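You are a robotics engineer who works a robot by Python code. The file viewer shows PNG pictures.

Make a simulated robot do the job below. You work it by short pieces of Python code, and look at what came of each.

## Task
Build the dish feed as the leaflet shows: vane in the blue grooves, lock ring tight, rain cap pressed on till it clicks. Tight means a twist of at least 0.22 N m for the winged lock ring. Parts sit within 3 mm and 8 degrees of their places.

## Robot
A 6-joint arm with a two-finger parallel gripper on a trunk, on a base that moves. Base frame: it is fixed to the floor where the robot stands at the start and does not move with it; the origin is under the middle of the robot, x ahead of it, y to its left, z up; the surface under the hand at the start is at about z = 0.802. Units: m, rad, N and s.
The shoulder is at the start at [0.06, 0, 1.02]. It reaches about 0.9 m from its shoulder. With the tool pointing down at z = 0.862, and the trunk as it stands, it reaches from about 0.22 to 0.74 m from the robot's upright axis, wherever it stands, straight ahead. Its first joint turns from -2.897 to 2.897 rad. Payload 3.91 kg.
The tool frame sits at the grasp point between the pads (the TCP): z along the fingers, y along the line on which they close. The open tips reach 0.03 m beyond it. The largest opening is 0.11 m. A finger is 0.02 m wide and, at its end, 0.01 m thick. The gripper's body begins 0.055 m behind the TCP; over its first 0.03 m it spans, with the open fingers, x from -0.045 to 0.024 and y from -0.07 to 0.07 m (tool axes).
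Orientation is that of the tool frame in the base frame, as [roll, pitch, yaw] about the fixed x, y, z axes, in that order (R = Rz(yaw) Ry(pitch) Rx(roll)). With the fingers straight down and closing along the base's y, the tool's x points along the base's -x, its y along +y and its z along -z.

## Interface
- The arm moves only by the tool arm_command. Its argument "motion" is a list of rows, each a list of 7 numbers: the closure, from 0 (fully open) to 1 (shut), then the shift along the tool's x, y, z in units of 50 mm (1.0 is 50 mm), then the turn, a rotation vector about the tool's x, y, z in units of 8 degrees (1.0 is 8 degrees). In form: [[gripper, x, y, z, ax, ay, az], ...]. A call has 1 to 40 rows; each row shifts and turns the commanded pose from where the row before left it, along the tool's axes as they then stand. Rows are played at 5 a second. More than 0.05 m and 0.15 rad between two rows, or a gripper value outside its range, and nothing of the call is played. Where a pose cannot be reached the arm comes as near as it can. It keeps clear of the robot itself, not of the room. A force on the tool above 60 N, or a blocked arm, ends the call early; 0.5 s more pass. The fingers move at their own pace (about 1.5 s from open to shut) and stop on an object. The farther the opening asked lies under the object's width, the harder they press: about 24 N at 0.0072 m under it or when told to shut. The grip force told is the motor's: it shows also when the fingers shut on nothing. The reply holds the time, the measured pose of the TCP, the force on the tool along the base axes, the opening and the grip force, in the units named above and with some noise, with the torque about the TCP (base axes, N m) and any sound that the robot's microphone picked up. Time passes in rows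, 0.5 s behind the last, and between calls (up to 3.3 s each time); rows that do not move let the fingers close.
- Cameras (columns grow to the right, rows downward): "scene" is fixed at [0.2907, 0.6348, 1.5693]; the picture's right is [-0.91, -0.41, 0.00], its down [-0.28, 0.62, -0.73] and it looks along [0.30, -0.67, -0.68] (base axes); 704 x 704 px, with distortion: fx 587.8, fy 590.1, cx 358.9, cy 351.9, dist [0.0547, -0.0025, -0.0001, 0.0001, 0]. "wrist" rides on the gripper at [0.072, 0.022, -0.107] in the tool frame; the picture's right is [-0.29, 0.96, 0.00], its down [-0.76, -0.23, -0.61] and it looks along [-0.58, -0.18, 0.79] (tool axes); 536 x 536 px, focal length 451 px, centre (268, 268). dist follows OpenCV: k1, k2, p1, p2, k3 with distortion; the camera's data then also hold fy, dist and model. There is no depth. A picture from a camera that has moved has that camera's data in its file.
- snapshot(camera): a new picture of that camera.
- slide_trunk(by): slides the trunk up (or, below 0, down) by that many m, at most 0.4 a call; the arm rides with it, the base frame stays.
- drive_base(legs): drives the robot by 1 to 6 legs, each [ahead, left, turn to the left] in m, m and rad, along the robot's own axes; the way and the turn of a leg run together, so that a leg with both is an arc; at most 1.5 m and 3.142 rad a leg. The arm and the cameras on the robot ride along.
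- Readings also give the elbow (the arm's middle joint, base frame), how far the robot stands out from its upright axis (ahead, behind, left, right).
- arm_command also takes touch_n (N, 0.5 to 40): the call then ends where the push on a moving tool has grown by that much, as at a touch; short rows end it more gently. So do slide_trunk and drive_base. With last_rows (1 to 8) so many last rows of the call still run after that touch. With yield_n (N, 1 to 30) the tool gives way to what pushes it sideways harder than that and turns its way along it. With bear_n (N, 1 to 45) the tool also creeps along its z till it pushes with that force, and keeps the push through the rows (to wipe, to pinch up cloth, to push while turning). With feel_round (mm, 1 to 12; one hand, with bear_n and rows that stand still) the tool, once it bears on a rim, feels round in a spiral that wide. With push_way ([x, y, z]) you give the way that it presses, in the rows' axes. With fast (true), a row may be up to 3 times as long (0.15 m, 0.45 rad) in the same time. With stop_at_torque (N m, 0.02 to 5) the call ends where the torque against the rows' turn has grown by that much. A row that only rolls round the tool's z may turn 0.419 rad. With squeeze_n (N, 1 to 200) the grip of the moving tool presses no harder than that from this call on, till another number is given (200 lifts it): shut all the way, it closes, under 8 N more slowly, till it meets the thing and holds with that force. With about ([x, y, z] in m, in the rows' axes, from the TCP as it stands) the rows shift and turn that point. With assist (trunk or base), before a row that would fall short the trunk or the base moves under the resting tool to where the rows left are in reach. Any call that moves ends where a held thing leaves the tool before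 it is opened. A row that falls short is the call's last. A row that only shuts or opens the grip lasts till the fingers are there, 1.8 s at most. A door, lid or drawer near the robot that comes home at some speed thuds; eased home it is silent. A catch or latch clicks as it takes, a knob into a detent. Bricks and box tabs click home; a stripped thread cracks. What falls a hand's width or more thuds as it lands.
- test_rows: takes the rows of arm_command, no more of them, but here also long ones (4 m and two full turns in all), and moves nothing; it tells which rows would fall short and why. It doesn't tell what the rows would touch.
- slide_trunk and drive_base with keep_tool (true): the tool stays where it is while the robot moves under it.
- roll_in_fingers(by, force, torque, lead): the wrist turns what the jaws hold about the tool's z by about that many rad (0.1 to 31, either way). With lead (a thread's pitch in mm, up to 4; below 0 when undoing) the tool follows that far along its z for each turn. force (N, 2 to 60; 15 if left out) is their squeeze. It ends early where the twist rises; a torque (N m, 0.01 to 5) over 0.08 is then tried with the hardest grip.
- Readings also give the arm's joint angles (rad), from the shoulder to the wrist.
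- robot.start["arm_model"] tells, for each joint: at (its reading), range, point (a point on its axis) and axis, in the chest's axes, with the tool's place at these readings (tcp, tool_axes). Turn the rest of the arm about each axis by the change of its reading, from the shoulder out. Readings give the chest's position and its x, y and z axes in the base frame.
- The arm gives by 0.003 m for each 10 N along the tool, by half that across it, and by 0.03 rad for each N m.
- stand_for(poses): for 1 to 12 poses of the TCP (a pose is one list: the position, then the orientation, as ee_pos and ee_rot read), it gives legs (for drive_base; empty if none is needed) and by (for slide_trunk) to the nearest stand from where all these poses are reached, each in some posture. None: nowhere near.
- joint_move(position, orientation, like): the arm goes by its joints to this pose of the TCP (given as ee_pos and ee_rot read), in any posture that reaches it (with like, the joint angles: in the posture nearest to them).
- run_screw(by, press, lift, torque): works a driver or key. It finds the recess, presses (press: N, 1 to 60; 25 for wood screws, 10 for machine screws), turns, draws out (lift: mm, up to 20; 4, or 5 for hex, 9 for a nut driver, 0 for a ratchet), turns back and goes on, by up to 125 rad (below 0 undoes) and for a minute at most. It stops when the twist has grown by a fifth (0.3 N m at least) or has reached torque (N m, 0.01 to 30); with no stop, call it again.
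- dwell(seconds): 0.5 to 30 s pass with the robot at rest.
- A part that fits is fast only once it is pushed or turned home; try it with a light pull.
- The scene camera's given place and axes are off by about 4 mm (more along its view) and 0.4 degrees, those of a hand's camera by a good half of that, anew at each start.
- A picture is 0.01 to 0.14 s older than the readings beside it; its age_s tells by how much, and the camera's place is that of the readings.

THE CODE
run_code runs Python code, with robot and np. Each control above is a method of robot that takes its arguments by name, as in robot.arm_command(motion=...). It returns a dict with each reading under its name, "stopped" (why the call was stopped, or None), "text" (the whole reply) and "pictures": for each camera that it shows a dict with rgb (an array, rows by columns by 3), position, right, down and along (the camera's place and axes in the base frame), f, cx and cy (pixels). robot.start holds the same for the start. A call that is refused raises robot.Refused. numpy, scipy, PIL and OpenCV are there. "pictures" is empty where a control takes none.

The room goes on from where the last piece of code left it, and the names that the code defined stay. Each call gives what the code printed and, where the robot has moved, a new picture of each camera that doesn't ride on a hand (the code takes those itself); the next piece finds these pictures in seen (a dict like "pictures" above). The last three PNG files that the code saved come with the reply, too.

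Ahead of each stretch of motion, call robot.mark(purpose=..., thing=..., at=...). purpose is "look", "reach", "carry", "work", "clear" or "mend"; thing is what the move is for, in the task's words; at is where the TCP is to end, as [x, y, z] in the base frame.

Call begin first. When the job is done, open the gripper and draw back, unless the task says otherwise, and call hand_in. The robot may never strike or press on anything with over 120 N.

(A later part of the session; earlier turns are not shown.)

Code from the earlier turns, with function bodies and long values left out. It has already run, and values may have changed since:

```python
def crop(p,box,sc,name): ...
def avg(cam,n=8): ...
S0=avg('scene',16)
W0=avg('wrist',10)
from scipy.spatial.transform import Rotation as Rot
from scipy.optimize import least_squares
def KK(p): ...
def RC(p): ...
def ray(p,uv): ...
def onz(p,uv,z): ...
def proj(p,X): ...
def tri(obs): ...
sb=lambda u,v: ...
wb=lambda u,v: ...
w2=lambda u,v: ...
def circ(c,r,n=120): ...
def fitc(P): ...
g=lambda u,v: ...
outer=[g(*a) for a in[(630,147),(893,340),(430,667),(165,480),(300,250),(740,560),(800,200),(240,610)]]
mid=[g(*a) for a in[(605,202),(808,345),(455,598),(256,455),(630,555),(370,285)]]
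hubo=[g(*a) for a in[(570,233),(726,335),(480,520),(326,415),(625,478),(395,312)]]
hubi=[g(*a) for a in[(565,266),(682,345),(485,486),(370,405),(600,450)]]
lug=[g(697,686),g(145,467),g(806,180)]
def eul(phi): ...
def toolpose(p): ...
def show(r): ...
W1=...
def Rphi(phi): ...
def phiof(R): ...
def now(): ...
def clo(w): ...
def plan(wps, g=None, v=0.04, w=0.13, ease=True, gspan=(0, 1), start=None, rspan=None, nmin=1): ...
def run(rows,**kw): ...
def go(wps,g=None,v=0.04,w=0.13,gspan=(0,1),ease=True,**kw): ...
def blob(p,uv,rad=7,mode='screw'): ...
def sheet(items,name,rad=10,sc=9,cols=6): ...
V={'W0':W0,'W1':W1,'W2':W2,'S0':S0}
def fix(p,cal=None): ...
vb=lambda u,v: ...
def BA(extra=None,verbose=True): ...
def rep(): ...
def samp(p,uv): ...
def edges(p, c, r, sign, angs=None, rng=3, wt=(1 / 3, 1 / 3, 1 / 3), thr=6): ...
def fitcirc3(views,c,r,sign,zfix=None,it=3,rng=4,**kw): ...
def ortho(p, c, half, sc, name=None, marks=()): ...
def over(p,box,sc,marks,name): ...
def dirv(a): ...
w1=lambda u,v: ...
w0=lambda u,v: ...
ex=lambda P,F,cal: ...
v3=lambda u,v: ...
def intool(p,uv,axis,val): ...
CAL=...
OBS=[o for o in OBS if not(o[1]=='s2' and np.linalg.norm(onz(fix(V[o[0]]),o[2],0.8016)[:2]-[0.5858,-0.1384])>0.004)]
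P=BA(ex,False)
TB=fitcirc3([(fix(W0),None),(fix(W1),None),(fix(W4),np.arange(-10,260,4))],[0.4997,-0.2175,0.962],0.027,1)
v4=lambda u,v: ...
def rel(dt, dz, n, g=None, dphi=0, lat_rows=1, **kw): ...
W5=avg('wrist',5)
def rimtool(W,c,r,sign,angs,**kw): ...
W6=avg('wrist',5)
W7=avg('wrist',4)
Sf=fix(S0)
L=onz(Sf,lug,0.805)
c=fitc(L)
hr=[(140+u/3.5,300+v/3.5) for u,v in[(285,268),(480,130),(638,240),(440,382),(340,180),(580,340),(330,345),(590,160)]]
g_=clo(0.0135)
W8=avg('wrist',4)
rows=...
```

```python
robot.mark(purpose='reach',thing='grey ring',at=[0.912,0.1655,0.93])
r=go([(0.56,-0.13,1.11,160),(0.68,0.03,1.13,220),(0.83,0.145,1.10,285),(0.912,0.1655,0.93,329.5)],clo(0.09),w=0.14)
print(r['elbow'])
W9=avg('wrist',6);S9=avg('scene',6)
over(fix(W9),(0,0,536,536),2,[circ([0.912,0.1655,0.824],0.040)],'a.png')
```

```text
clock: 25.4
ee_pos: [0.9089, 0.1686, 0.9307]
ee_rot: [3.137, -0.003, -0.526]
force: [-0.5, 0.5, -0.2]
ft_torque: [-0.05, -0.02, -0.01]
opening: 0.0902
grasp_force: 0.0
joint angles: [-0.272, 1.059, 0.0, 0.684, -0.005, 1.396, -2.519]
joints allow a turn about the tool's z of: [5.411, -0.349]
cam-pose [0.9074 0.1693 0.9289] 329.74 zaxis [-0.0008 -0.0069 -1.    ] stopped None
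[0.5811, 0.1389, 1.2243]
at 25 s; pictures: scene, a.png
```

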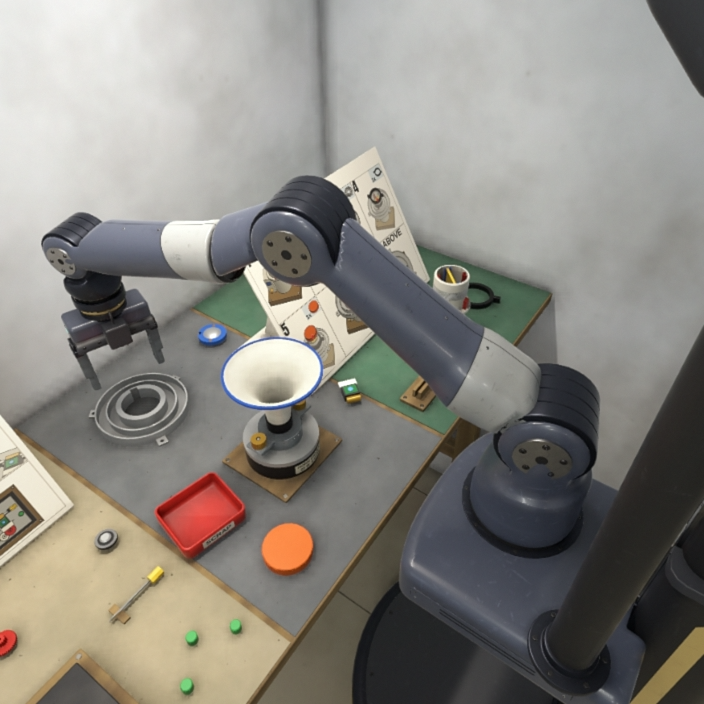

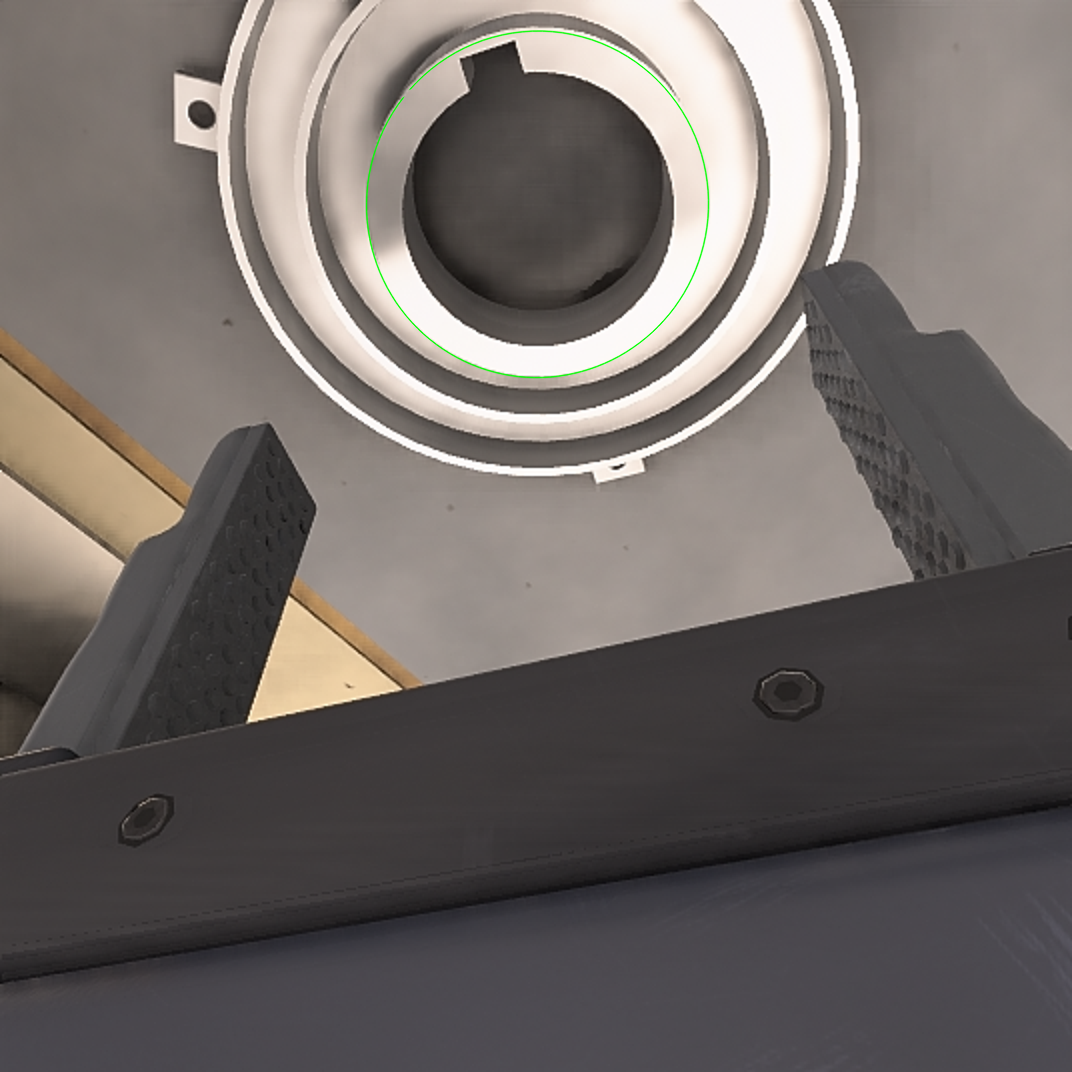

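```python
V.update(W5=W5,W6=W6,W8=W8,W9=W9)
for vn in('W5','W6','W8'):
    for k in('A','C'):
        uv=proj(fix(V[vn]),P[k]);uv=blob(V[vn],uv,10);OBS.append([vn,k,blob(V[vn],uv,10)])
    uv=proj(fix(V[vn]),P['s6']);OBS.append([vn,'s6',blob(V[vn],uv,6,'speck')])
g=lambda u,v:(75+u/8,355+v/8)
OBS+=[['W9','L',blob(W9,w2(202,114),10,'speck')],['S0','L',g(145,467)],['W9','s7',blob(W9,w2(227,322),4,'speck')],['S0','s7',blob(S0,g(124,676),3,'speck')]]
def BA2():
    names=sorted({o[1] for o in OBS});X0=[tri([(fix(V[o[0]]),o[2]) for o in OBS if o[1]==n])[0] for n in names]
    ws=[k for k in V if k[0]=='W'];nv=6*len(ws)
    def res(x):
        cal={'w':x[:6],'s':x[6:12]};D=dict(zip(ws,x[12:12+nv].reshape(-1,6)));P=dict(zip(names,x[12+nv:].reshape(-1,3)));F={k:fix(v,cal) for k,v in V.items()}
        r=[x[:3]/0.002,x[3:6]/0.004,x[6:9]/0.005,x[9:12]/0.007]
        def it(vn,uv,z):
            q=F[vn];t,R=toolpose(V[vn]);o=R.T@(q['position']-t);d=ray(q,uv)@R;return (o+d*((z-o[2])/d[:,2])[:,None]).mean(0)
        r.append([it('W4',[v4(284,668),v4(380,643)],0.0128)[1]/0.0002,it('W4',[v4(334,309),v4(409,288)],0.0583)[1]/0.0003,(it('W3',[v3(76,500),v3(378,411)],0.03)[0]-0.0096)/0.0005])
        for k in ws:
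            q=F[k];q['position']=q['position']+D[k][:3];q['right'],q['down'],q['along']=(Rot.from_rotvec(D[k][3:]).as_matrix()@RC(q)).T
            r+=[D[k][:3]/0.0009,D[k][3:]/0.0012]
        r=[(proj(F[o[0]],P[o[1]])-o[2])/0.3 for o in OBS]+r
        for grp in('ABC','abcd'):
            z=np.array([P[k][2] for k in grp]);r.append((z-z.mean())/0.0001)
        for i,j,k in('ABC','abc','bcd','cda'):
            u=P[i]-P[j];v=P[k]-P[j];r.append([u@v/np.linalg.norm(u)/np.linalg.norm(v)/0.002])
        return np.concatenate(r+ex(P,F,cal))
    s=least_squares(res,np.r_[CAL['w'],CAL['s'],np.zeros(nv),np.ravel(X0)],x_scale=0.001,loss='soft_l1',f_scale=2)
    e=s.fun[:2*len(OBS)].reshape(-1,2)*0.3;print('rms',np.sqrt((e**2).mean()),[(o[0],o[1],np.round(a,1)) for o,a in zip(OBS,e) if np.abs(a).max()>0.6])
    print(s.x[:6],s.x[6:12]);print(dict(zip(ws,s.x[12:12+nv].reshape(-1,6))))
    return {'w':s.x[:6],'s':s.x[6:12]},dict(zip(names,s.x[12+nv:].reshape(-1,3)))
CALold=dict(CAL);CAL,P=BA2();rep();print(P['L'])
H=fitcirc3([(fix(W9),np.arange(-15,315,4)),(fix(S0),np.arange(-15,315,4))],[0.912,0.1655,0.824],0.0315,1,rng=6)
H9=fitcirc3([(fix(W9),np.arange(-15,315,4))],H[:3],H[3],1,zfix=H[2])
t,R=toolpose(W9);print('hub in tool',R.T@(H9[:3]-t))
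ortho(fix(W9),H9[:3],0.06,9,'a.png',[circ(H9[:3],H9[3]),circ(H9[:3],0.04),[H9[:3],H9[:3]+0.05*dirv(329.74)]])
crop(W9,(215,5,285,60),12,'b.png')
over(fix(S0),(75,355,205,460),8,[circ(H[:3],0.04),circ([H[0],H[1],0.802],0.0315),circ(H[:3]-[0,0,.005],0.0555),circ(H[:3]-[0,0,.005],0.073)],'c.png')
```

```text
rms 0.10490496527223456 []
[ 0.0009 -0.0001 -0.0004 -0.0011 -0.0006 -0.0024] [ 0.0053 -0.0053 -0.0021 -0.0012 -0.0008 -0.0031]
{'W0': array([-0.0005,  0.0004, -0.0005, -0.    ,  0.0003,  0.0005]), 'W1': array([ 0.0002,  0.0007,  0.0002,  0.0004, -0.0001,  0.0001]), 'W2': array([ 0.0005, -0.0003,  0.    , -0.0001,  0.0003, -0.0004]), 'W3': array([-0.0006, -0.0002,  0.0002, -0.0001,  0.    ,  0.0003]), 'W4': array([-0.0005, -0.0002, -0.0009,  0.0002,  0.0002, -0.0002]), 'W5': array([ 0.0007, -0.0001,  0.0015, -0.0003, -0.0004, -0.0003]), 'W6': array([ 0.0002, -0.0001, -0.0001, -0.0001, -0.0001,  0.0001]), 'W8': array([-0.0003, -0.0001,  0.0001, -0.0001,  0.0002, -0.    ]), 'W9': array([ 0.0002,  0.0002,  0.0001,  0.    , -0.0001,  0.0001])}
base centre [ 0.5002 -0.218   0.8208] 79.89544378467434 [np.float64(0.1158), np.float64(0.0863), np.float64(0.0661), np.float64(0.0341)]
stand centre [ 0.4903 -0.074   0.8089] vane [ 0.4903 -0.0741  0.8593] 0.05335666240575586 79.83282824845425
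[0.9832 0.2055 0.8043]
fit [0.9116 0.1643 0.8248 0.0314] n [83, 83] mad mm 0.097
fit [0.9116 0.1643 0.8248 0.0315] n [83] mad mm 0.047
hub in tool [0.0058 0.0016 0.1041]
at 25 s; pictures: a.png, b.png, c.png
```

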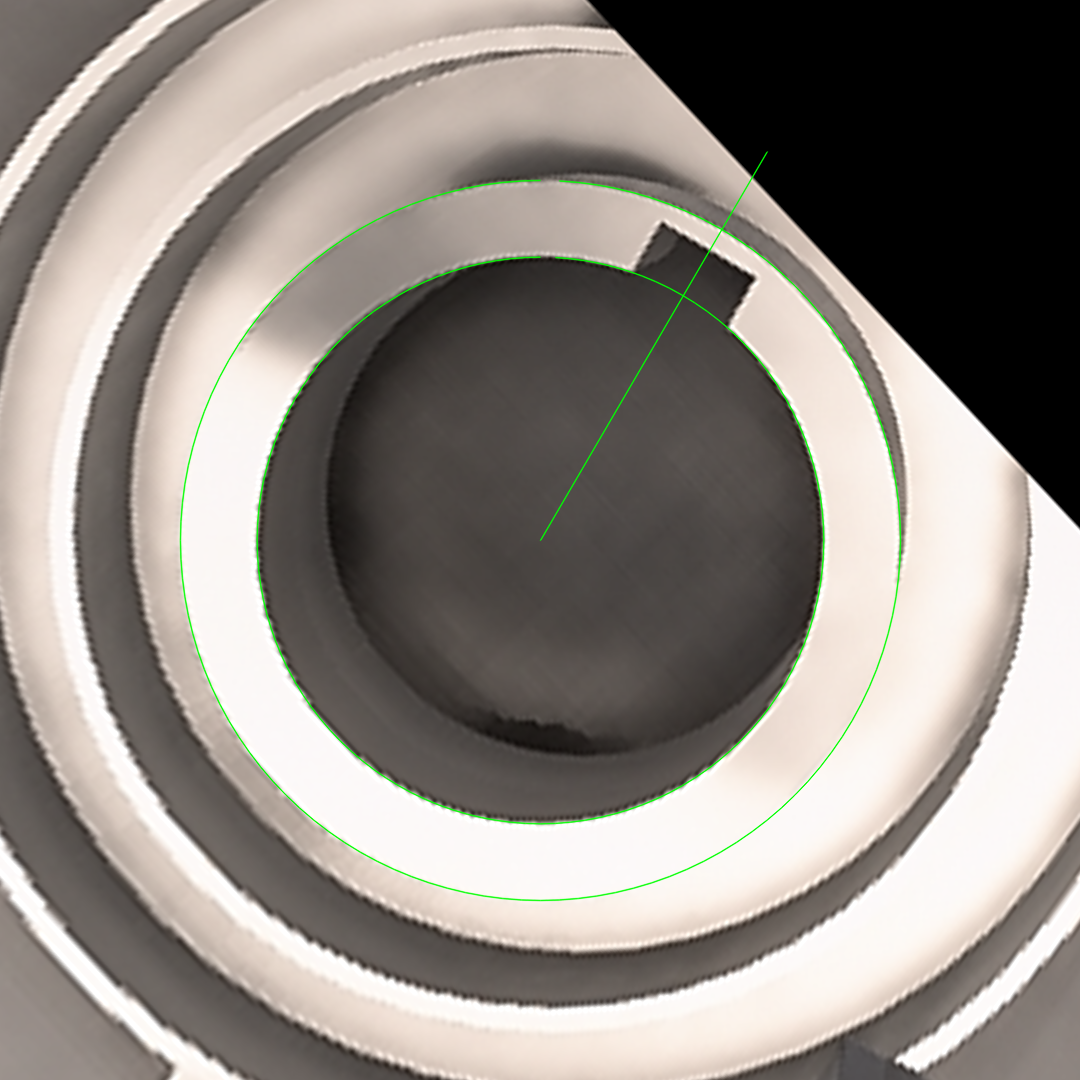

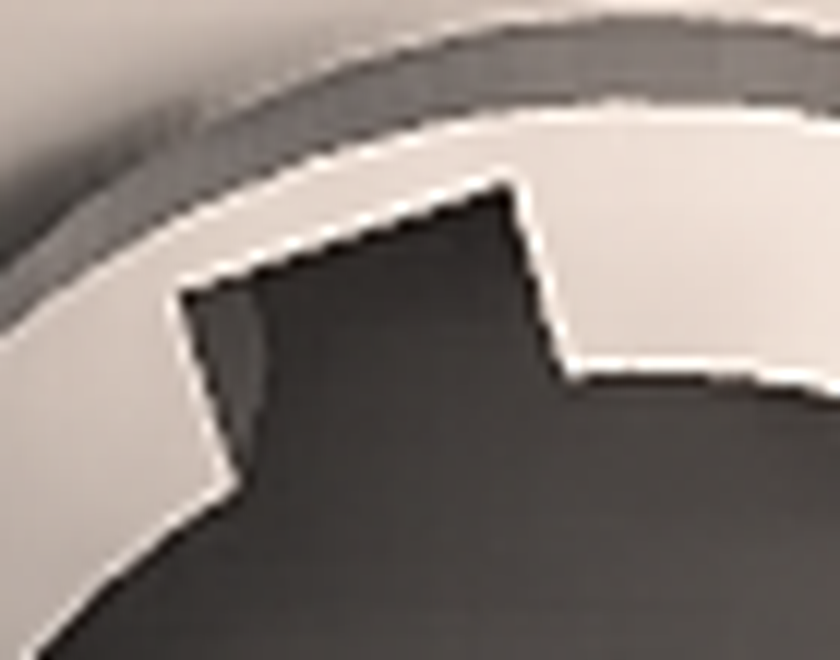

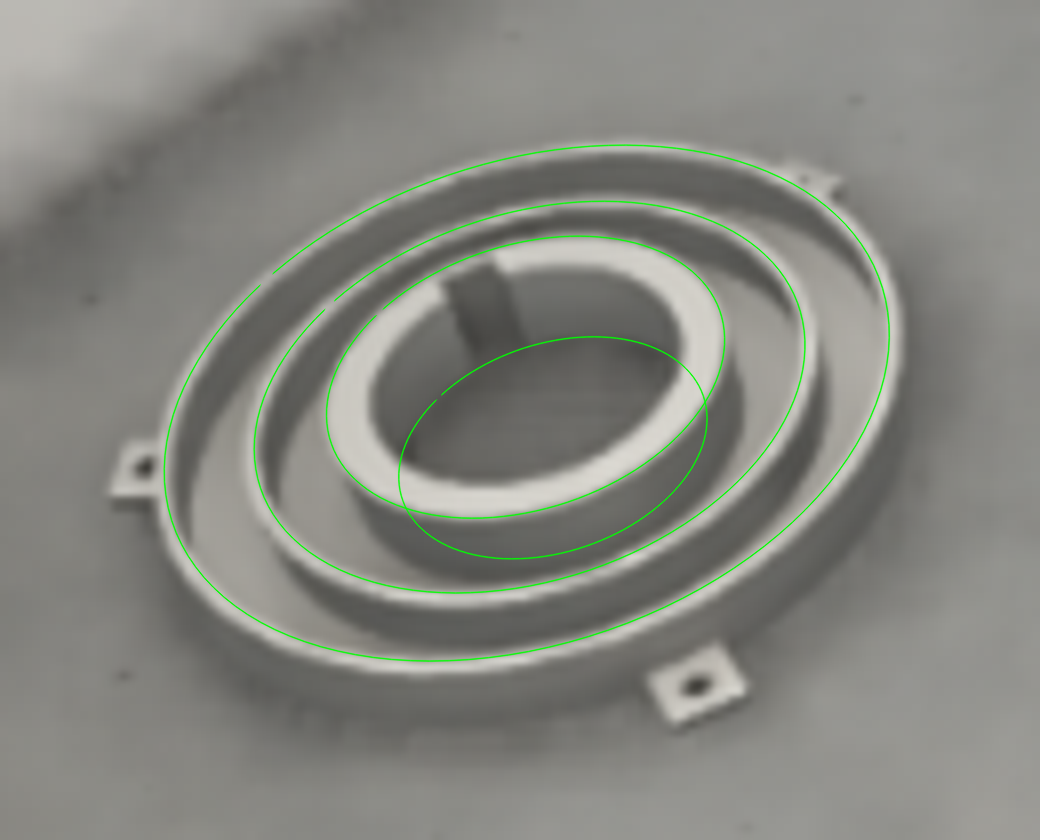

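```python
robot.mark(purpose='reach',thing='grey ring',at=[0.9116,0.1643,0.839])
r=go([(0.9116,0.1643,0.862,329.74)],clo(0.0845),v=0.025)
W10=avg('wrist',5)
c=rimtool(W10,H9[:3],0.0315,1,np.arange(-15,315,4),rng=6);print(c)
crop(W10,(0,0,536,536),2,'a.png')
```

```text
clock: 26.8
ee_pos: [0.9144, 0.1616, 0.8625]
ee_rot: [-3.139, 0.003, -0.527]
force: [0.3, 0.5, 0.2]
ft_torque: [-0.02, 0.02, 0.0]
opening: 0.0861
grasp_force: 0.0
joint angles: [-0.258, 1.155, 0.0, 0.709, 0.005, 1.276, -2.536]
joints allow a turn about the tool's z of: [5.411, -0.349]
cam-pose [0.9133 0.1604 0.8621] 329.81 zaxis [ 0.0002  0.0031 -1.    ] stopped None
fit [0.9112 0.1625 0.8248 0.0318] n [83] mad mm 0.044
[-0.0021 -0.0005  0.0357]
at 27 s; pictures: scene, a.png
```

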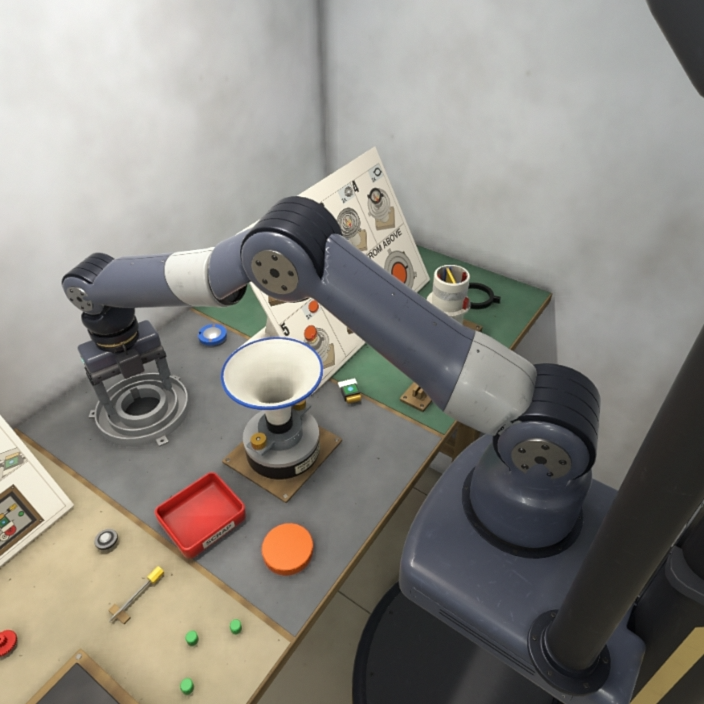

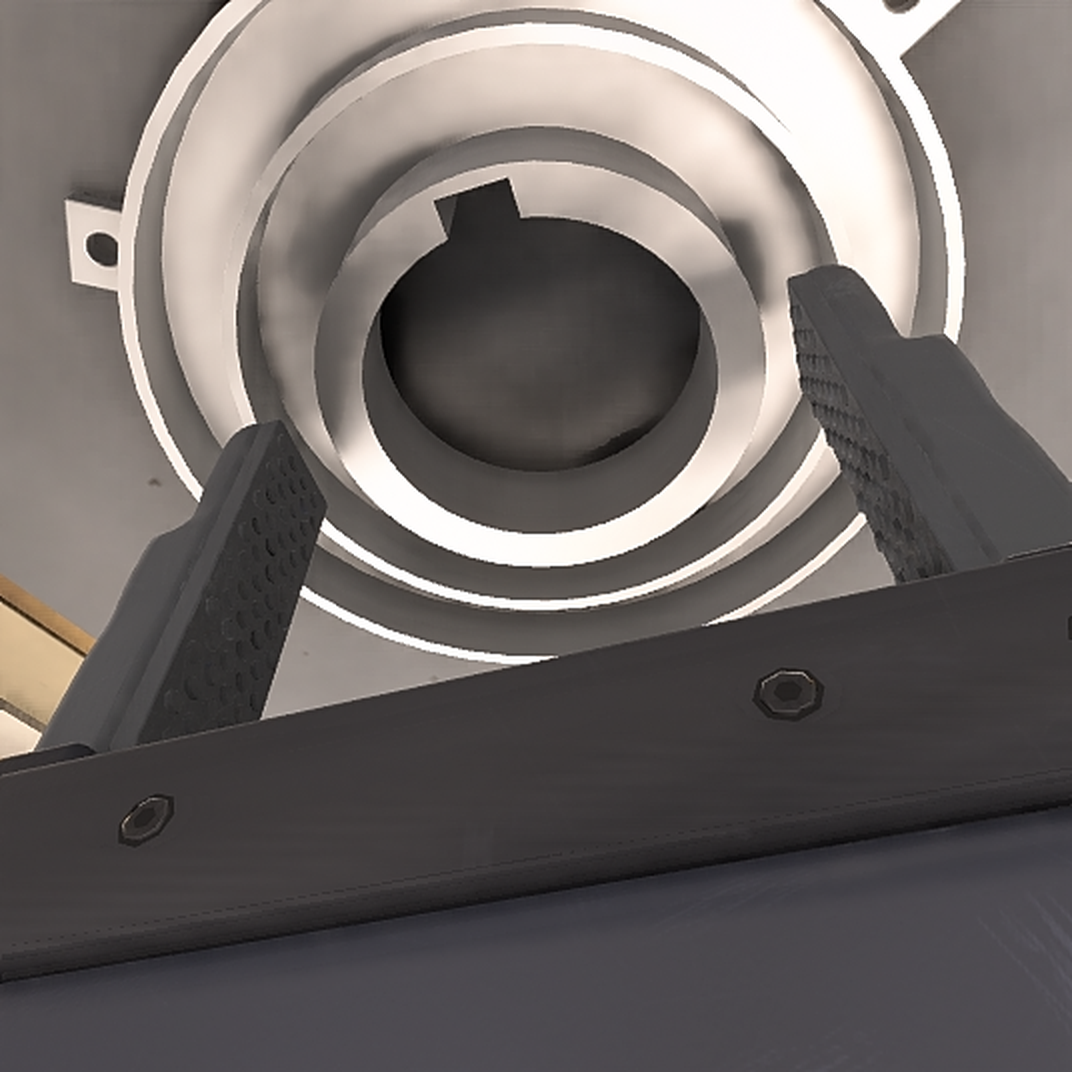

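```python
r=rel((-0.002,-0.0005),0.0212,5,touch_n=4)
if not r['stopped']:
    r=run([[1,0,0,0,0,0,0],[1,0,0,0,0,0,0]])
W11=avg('wrist',5)
c=rimtool(W11,H9[:3],0.0315,1,np.r_[-15:80:4,200:315:4],rng=7);print(c)
crop(W11,(0,0,536,536),2,'a.png')
```

```text
clock: 28.2
ee_pos: [0.9112, 0.1637, 0.8419]
ee_rot: [-3.139, 0.001, -0.527]
force: [-0.3, -0.2, -0.6]
ft_torque: [0.0, 0.0, 0.01]
opening: 0.0861
grasp_force: 0.1
joint angles: [-0.262, 1.176, 0.0, 0.73, 0.005, 1.234, -2.532]
joints allow a turn about the tool's z of: [5.411, -0.349]
cam-pose [0.9114 0.1637 0.8407] 329.79 zaxis [ 0.0012  0.005  -1.    ] stopped None
clock: 29.2
ee_pos: [0.9131, 0.1637, 0.8423]
ee_rot: [-3.14, 0.003, -0.527]
force: [0.2, -1.3, 4.0]
mean force: [-0.26, -0.2, 1.34]
ft_torque: [-0.2, 0.19, -0.07]
opening: 0.0781
grasp_force: 23.6
joint angles: [-0.26, 1.18, 0.0, 0.723, 0.003, 1.237, -2.532]
joints allow a turn about the tool's z of: [5.411, -0.349]
cam-pose [0.9124 0.1633 0.8406] 329.79 zaxis [-0.0019  0.0022 -1.    ] stopped None
fit [0.9126 0.1635 0.8248 0.0314] n [53] mad mm 0.034
[ 0.0001 -0.0003  0.016 ]
at 29 s; pictures: scene, a.png
```

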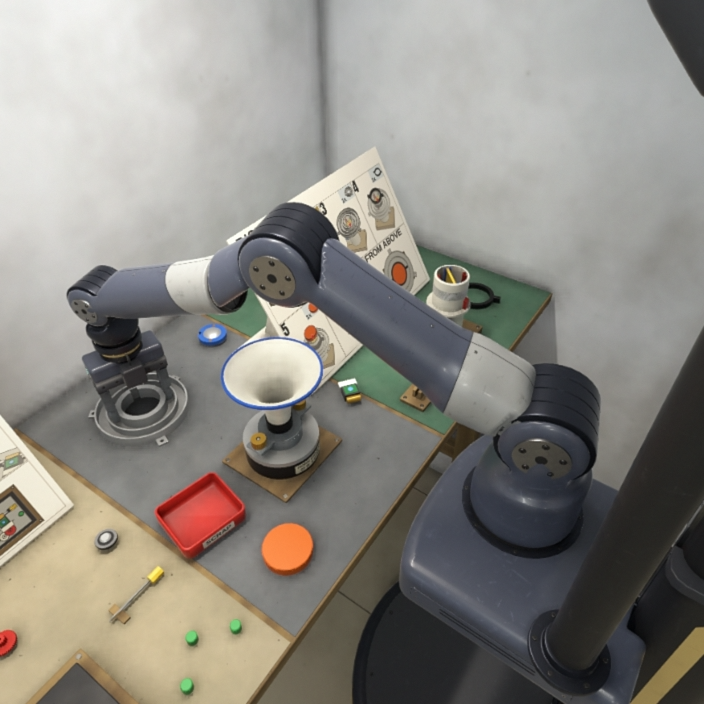

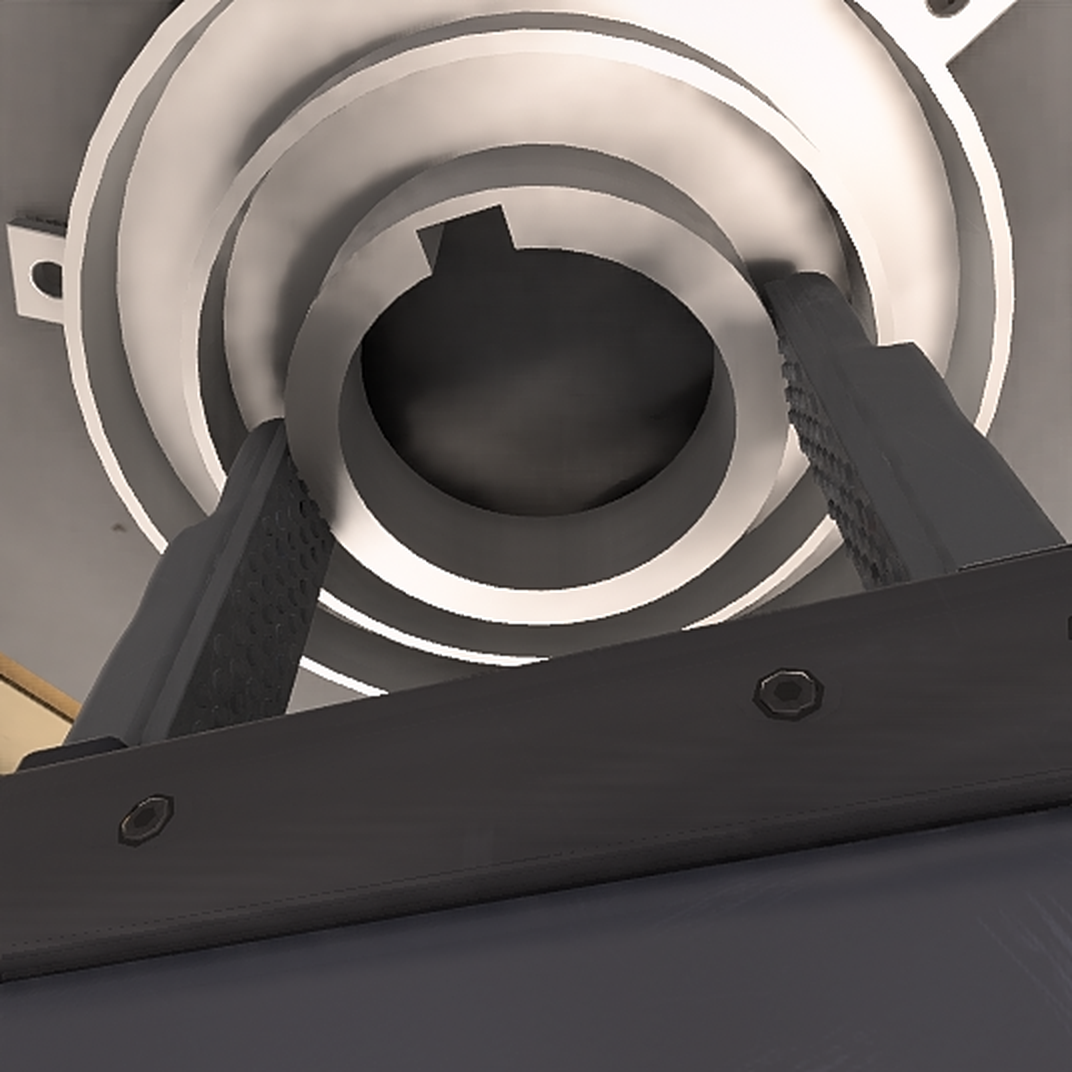

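```python
rows,T=plan([(0.9124,0.1633,0.89,329.8),(0.90,0.162,1.02,312),(0.82,0.14,1.11,283),(0.68,0.03,1.125,238),(0.55,-0.15,1.08,190),(0.5003,-0.2182,1.018,169.9)],w=0.14,v=0.038)
tr=robot.test_rows(motion=rows)['text'];print(len(rows),tr)
if 'every row' in tr:
    robot.mark(purpose='carry',thing='grey ring',at=[0.5003,-0.2182,1.018])
    r=run(rows)
    W12=avg('wrist',5)
    over(fix(W12),(0,0,536,536),2,[circ([0.5002,-0.218,0.9615],0.0273)],'a.png')
    crop(avg('scene',6),(390,190,530,340),7,'b.png')
```

```text
25 every row is in reach
clock: 35.2
ee_pos: [0.5002, -0.2191, 1.0196]
ee_rot: [3.14, -0.001, 2.965]
force: [-0.1, 1.0, -1.7]
ft_torque: [-0.01, 0.01, -0.02]
opening: 0.0781
grasp_force: 24.0
joint angles: [0.806, 0.339, 0.0, 1.6, 0.0, 1.204, -0.808]
joints allow a turn about the tool's z of: [3.665, -2.094]
cam-pose [ 0.5003 -0.2202  1.0173] 169.85 zaxis [ 0.      0.0026 -1.    ] stopped None
at 35 s; pictures: scene, a.png, b.png
```

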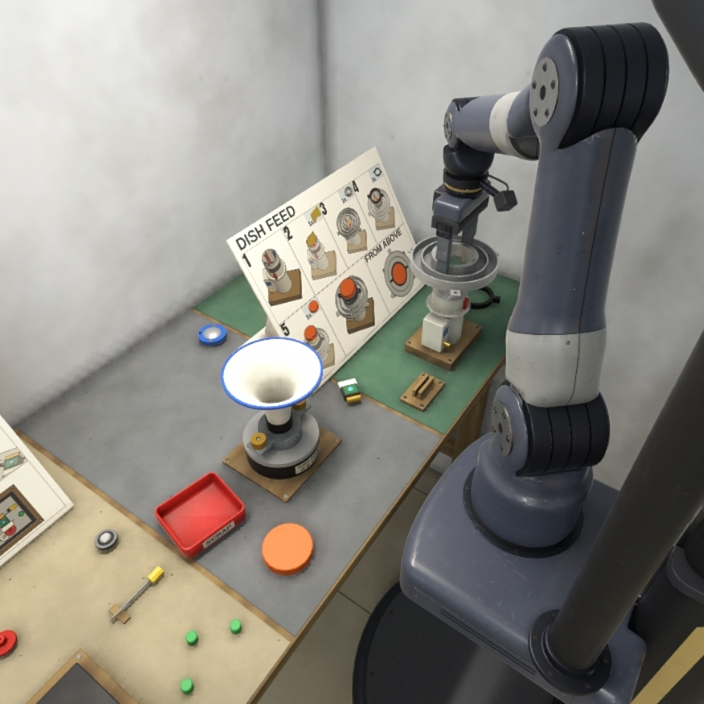

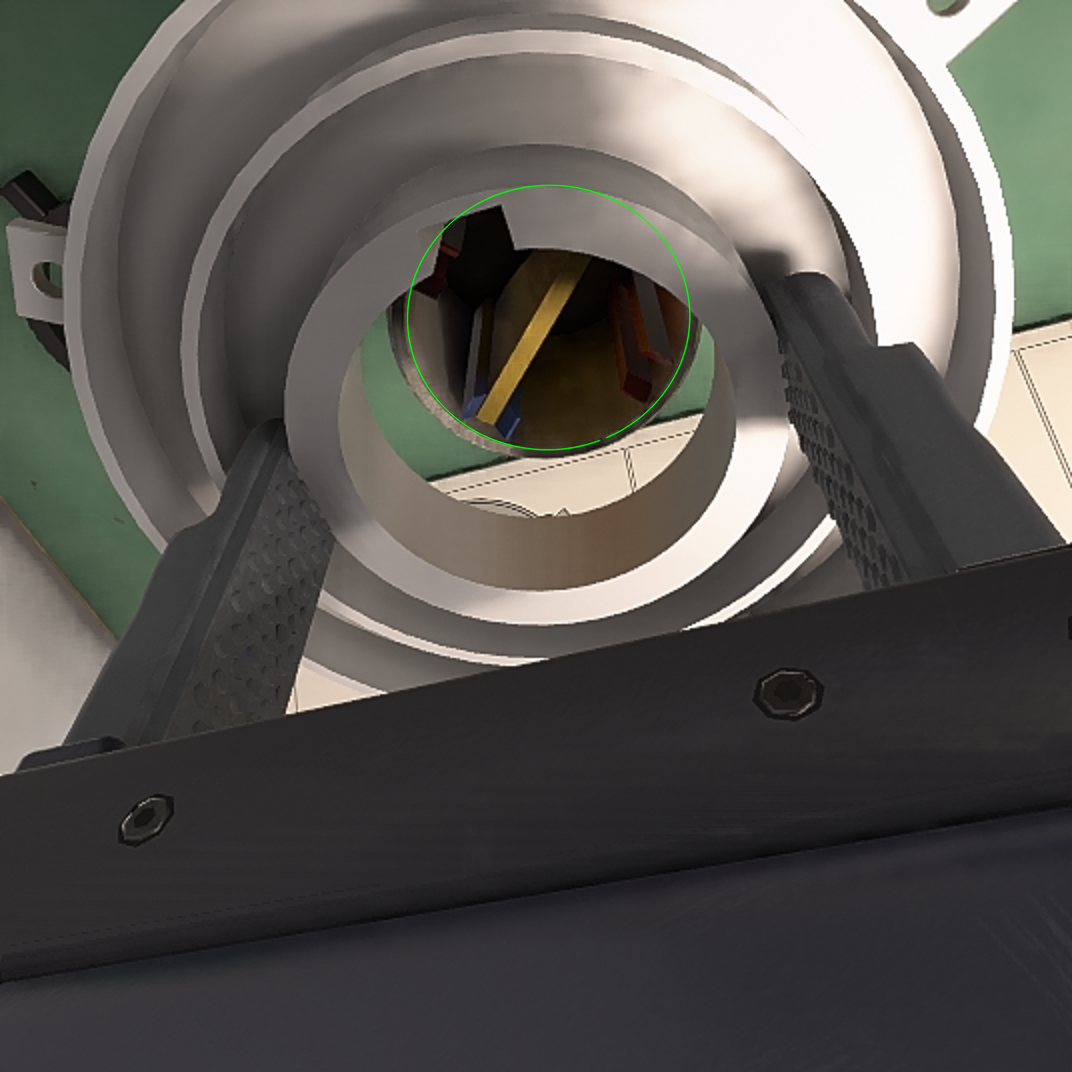

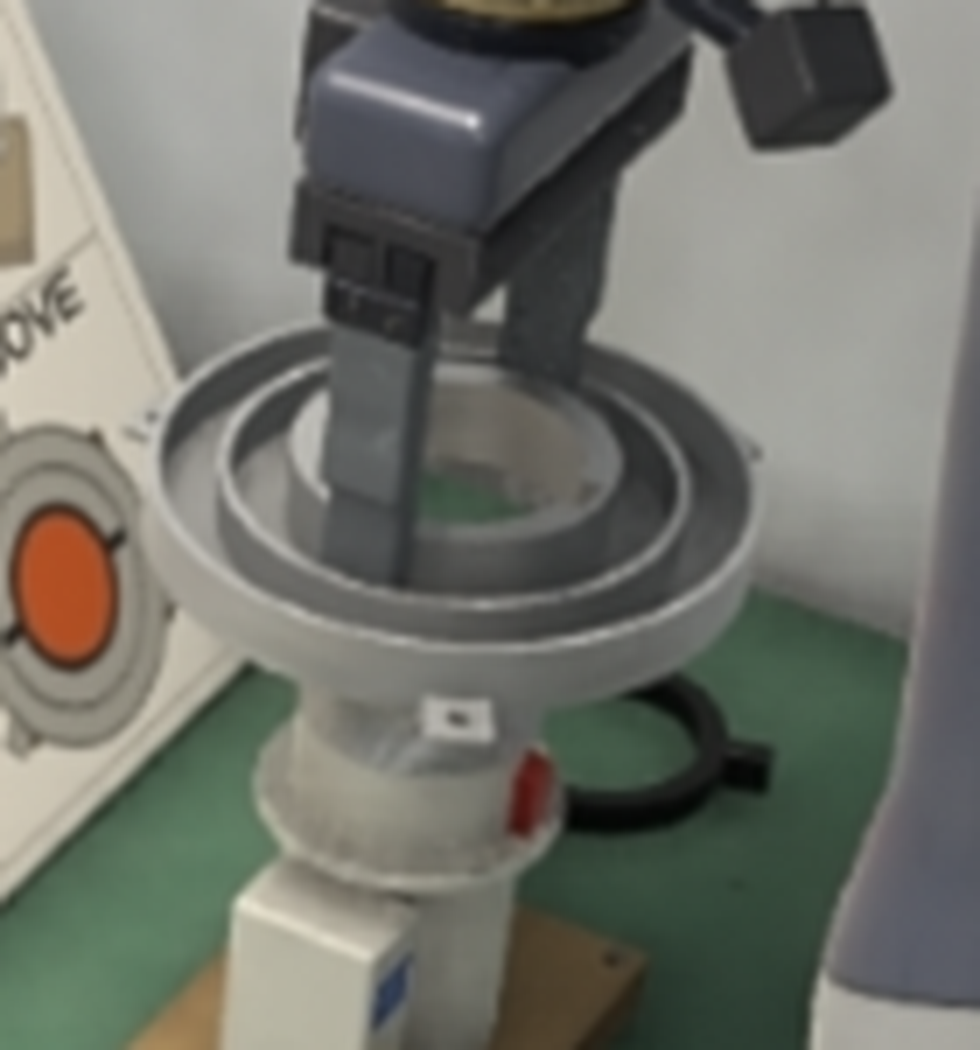

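```python
TB=fitcirc3([(fix(W0),None),(fix(W1),None),(fix(W8),np.arange(-10,260,4)),(fix(W7),np.arange(20,230,4)),(fix(S0),None)],[0.5,-0.218,0.9615],0.0273,1)
T8=fitcirc3([(fix(W8),np.arange(-10,260,4))],TB[:3],0.0273,1,zfix=TB[2])
e=edges(fix(W8),T8[:3],0.0302,-1,np.r_[230:262:3,290:312:3,-10:20:3]);ro=np.linalg.norm(onz(fix(W8),e,T8[2])[:,:2]-T8[:2],axis=1);print('outer',ro*0.0273/T8[3])
q=fix(W12);t,R=toolpose(W12)
e=edges(q,TB[:3],0.0298,1,np.r_[285:420:3],rng=5,wt=(-.5,1,0),thr=3);X=onz(q,e,TB[2])
ei=edges(q,TB[:3],0.0273,1,np.r_[255:335:3],rng=4,thr=3);Xi=onz(q,ei,TB[2])
rO=np.median(ro*0.0273/T8[3])
def res(x):
    return np.r_[np.linalg.norm(onz(q,e,x[2])[:,:2]-x[:2],axis=1)-rO,np.linalg.norm(onz(q,ei,x[2])[:,:2]-x[:2],axis=1)-0.0273,(x[2]-TB[2])*0.3]*1000
s=least_squares(res,TB[:3],loss='soft_l1',f_scale=0.1,x_scale=0.001);print(s.x,np.median(np.abs(s.fun)),len(e),len(ei),R.T@(s.x-t),R.T@(TB[:3]-t))
B=dict(q);B['rgb']=(255*(q['rgb']/255)**0.6).astype(np.uint8)
over(B,(160,90,380,300),5,[circ(s.x,0.0273),circ(s.x,rO)],'a.png')
# key and flange heights
k7=lambda u,v:(160+u/4,40+v/4)
for a,b,c in[((118,243),(517,85),(474,470))]:
    X,e_=tri([(fix(W7),k7(*a)),(fix(W1),w1(*b)),(fix(W0),wb(*c))]);d=X-TB[:3];print(X,e_,d@dirv(169.9),d@dirv(79.9))
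def onplane(p,uv,n,X0):
    r=ray(p,uv);return p['position']+r*(((X0-p['position'])@n)/(r@n))[:,None]
K=onplane(fix(W0),[wb(405,478),wb(474,470),wb(410,545),wb(480,538),wb(447,565)],dirv(169.9),TB[:3]+0.0365*dirv(169.9));print(np.c_[(K-TB[:3])@dirv(79.9),K[:,2]])
over(fix(S0),(410,250,490,340),11,[circ([TB[0],TB[1],z],r_) for z,r_ in((0.906,0.031),(0.906,0.04),(0.929,0.031),(0.945,0.031))],'b.png')
```

```text
fit [ 0.5002 -0.2182  0.9616  0.0271] n [90, 90, 64, 53, 90] mad mm 0.362
fit [ 0.5005 -0.2179  0.9616  0.0272] n [64] mad mm 0.041
outer [0.0303 0.0302 0.0303 0.0291 0.03   0.0301 0.0303 0.03   0.0301 0.0306 0.0305 0.0305 0.0307 0.0306 0.0308 0.0308 0.0308 0.0307 0.0307]
[ 0.499  -0.2185  0.9617] 0.2218603869183211 36 24 [0.0015 0.0013 0.0556] [0.0004 0.0018 0.0557]
[ 0.4651 -0.207   0.9022] [array([0.5, 0.8]), array([-0.2, -0.2]), array([ 0.3, -0.2])] 0.03654558190831654 0.004936030049471177
[[-0.0054  0.9027]
 [ 0.0047  0.9024]
 [-0.0043  0.9224]
 [ 0.0055  0.9225]
 [ 0.0009  0.929 ]]
at 35 s; pictures: a.png, b.png
```

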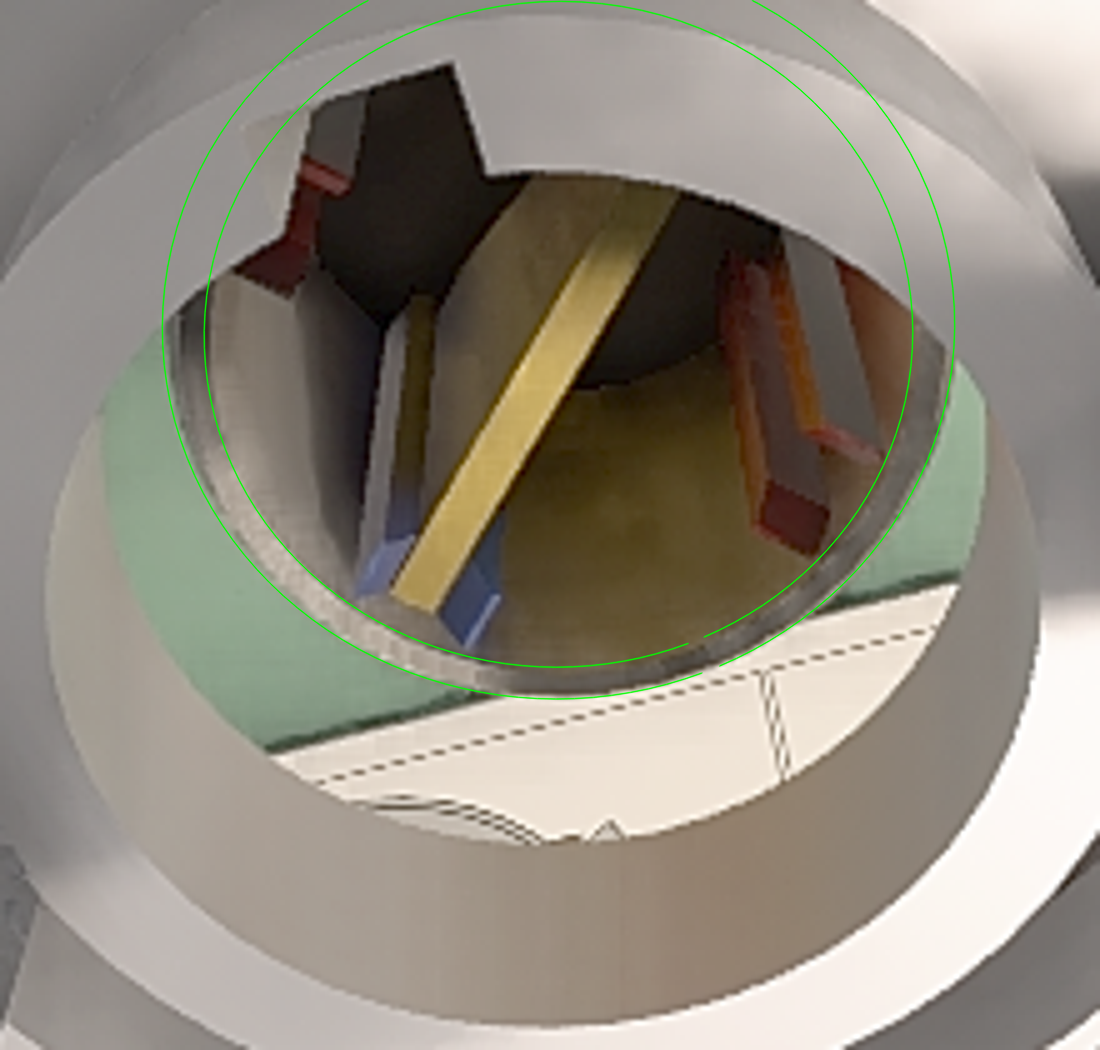

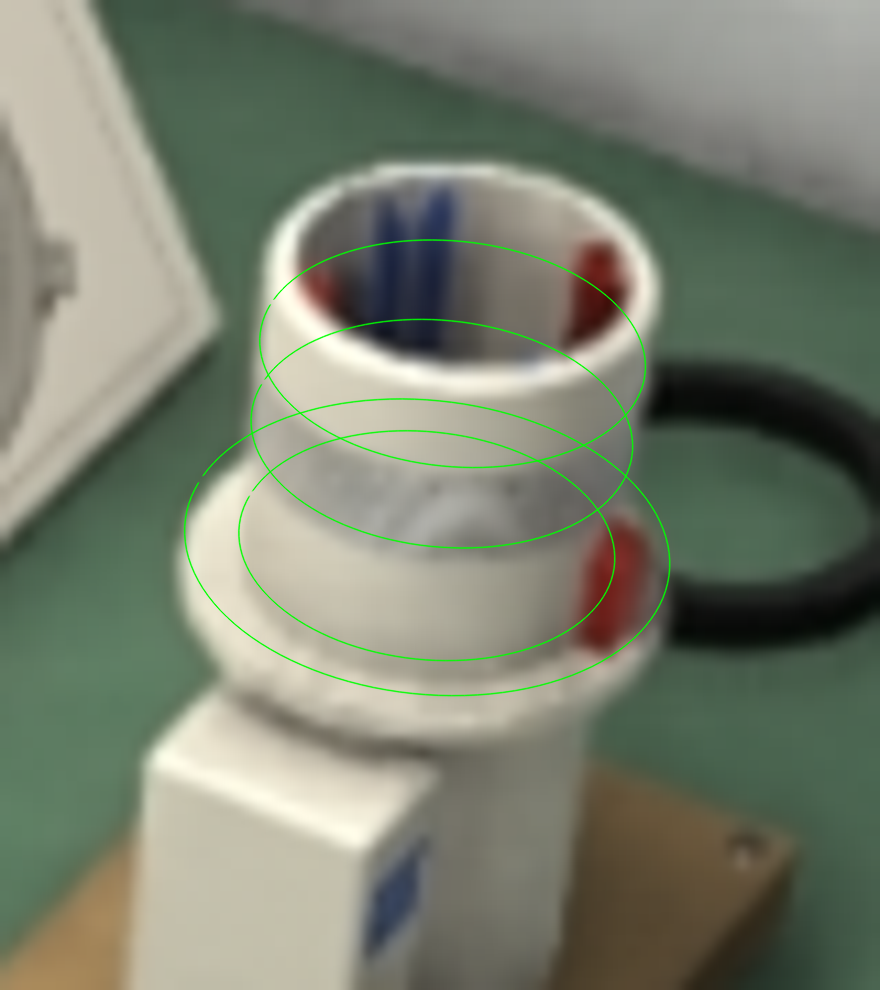

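```python
robot.mark(purpose='carry',thing='grey ring',at=[0.5,-0.2183,0.9415])
r=rel((0.001,0.0016),0.080,16,touch_n=7)
W13=avg('wrist',5);crop(W13,(0,0,536,536),2,'a.png')
crop(avg('scene',6),(390,220,530,370),7,'b.png')
```

```text
clock: 39.2
ee_pos: [0.4995, -0.2181, 0.944]
ee_rot: [-3.141, -0.001, 2.965]
force: [0.5, -2.2, -1.0]
ft_torque: [-0.09, 0.0, 0.01]
opening: 0.0781
grasp_force: 23.8
joint angles: [0.803, 0.449, 0.0, 1.716, 0.0, 0.976, -0.805]
joints allow a turn about the tool's z of: [3.665, -2.094]
stopped in row 16: the force on the tool changed by as much as was asked; the commanded pose now lies on the row's line, as far along as the tool got
cam-pose [ 0.4996 -0.2164  0.9404] 169.86 zaxis [-0.     -0.0008 -1.    ] stopped stopped in row 16: the force on the tool changed by as much as was asked; the commanded pose now lies on the row's line, as far along as the tool got
at 39 s; pictures: scene, a.png, b.png
```

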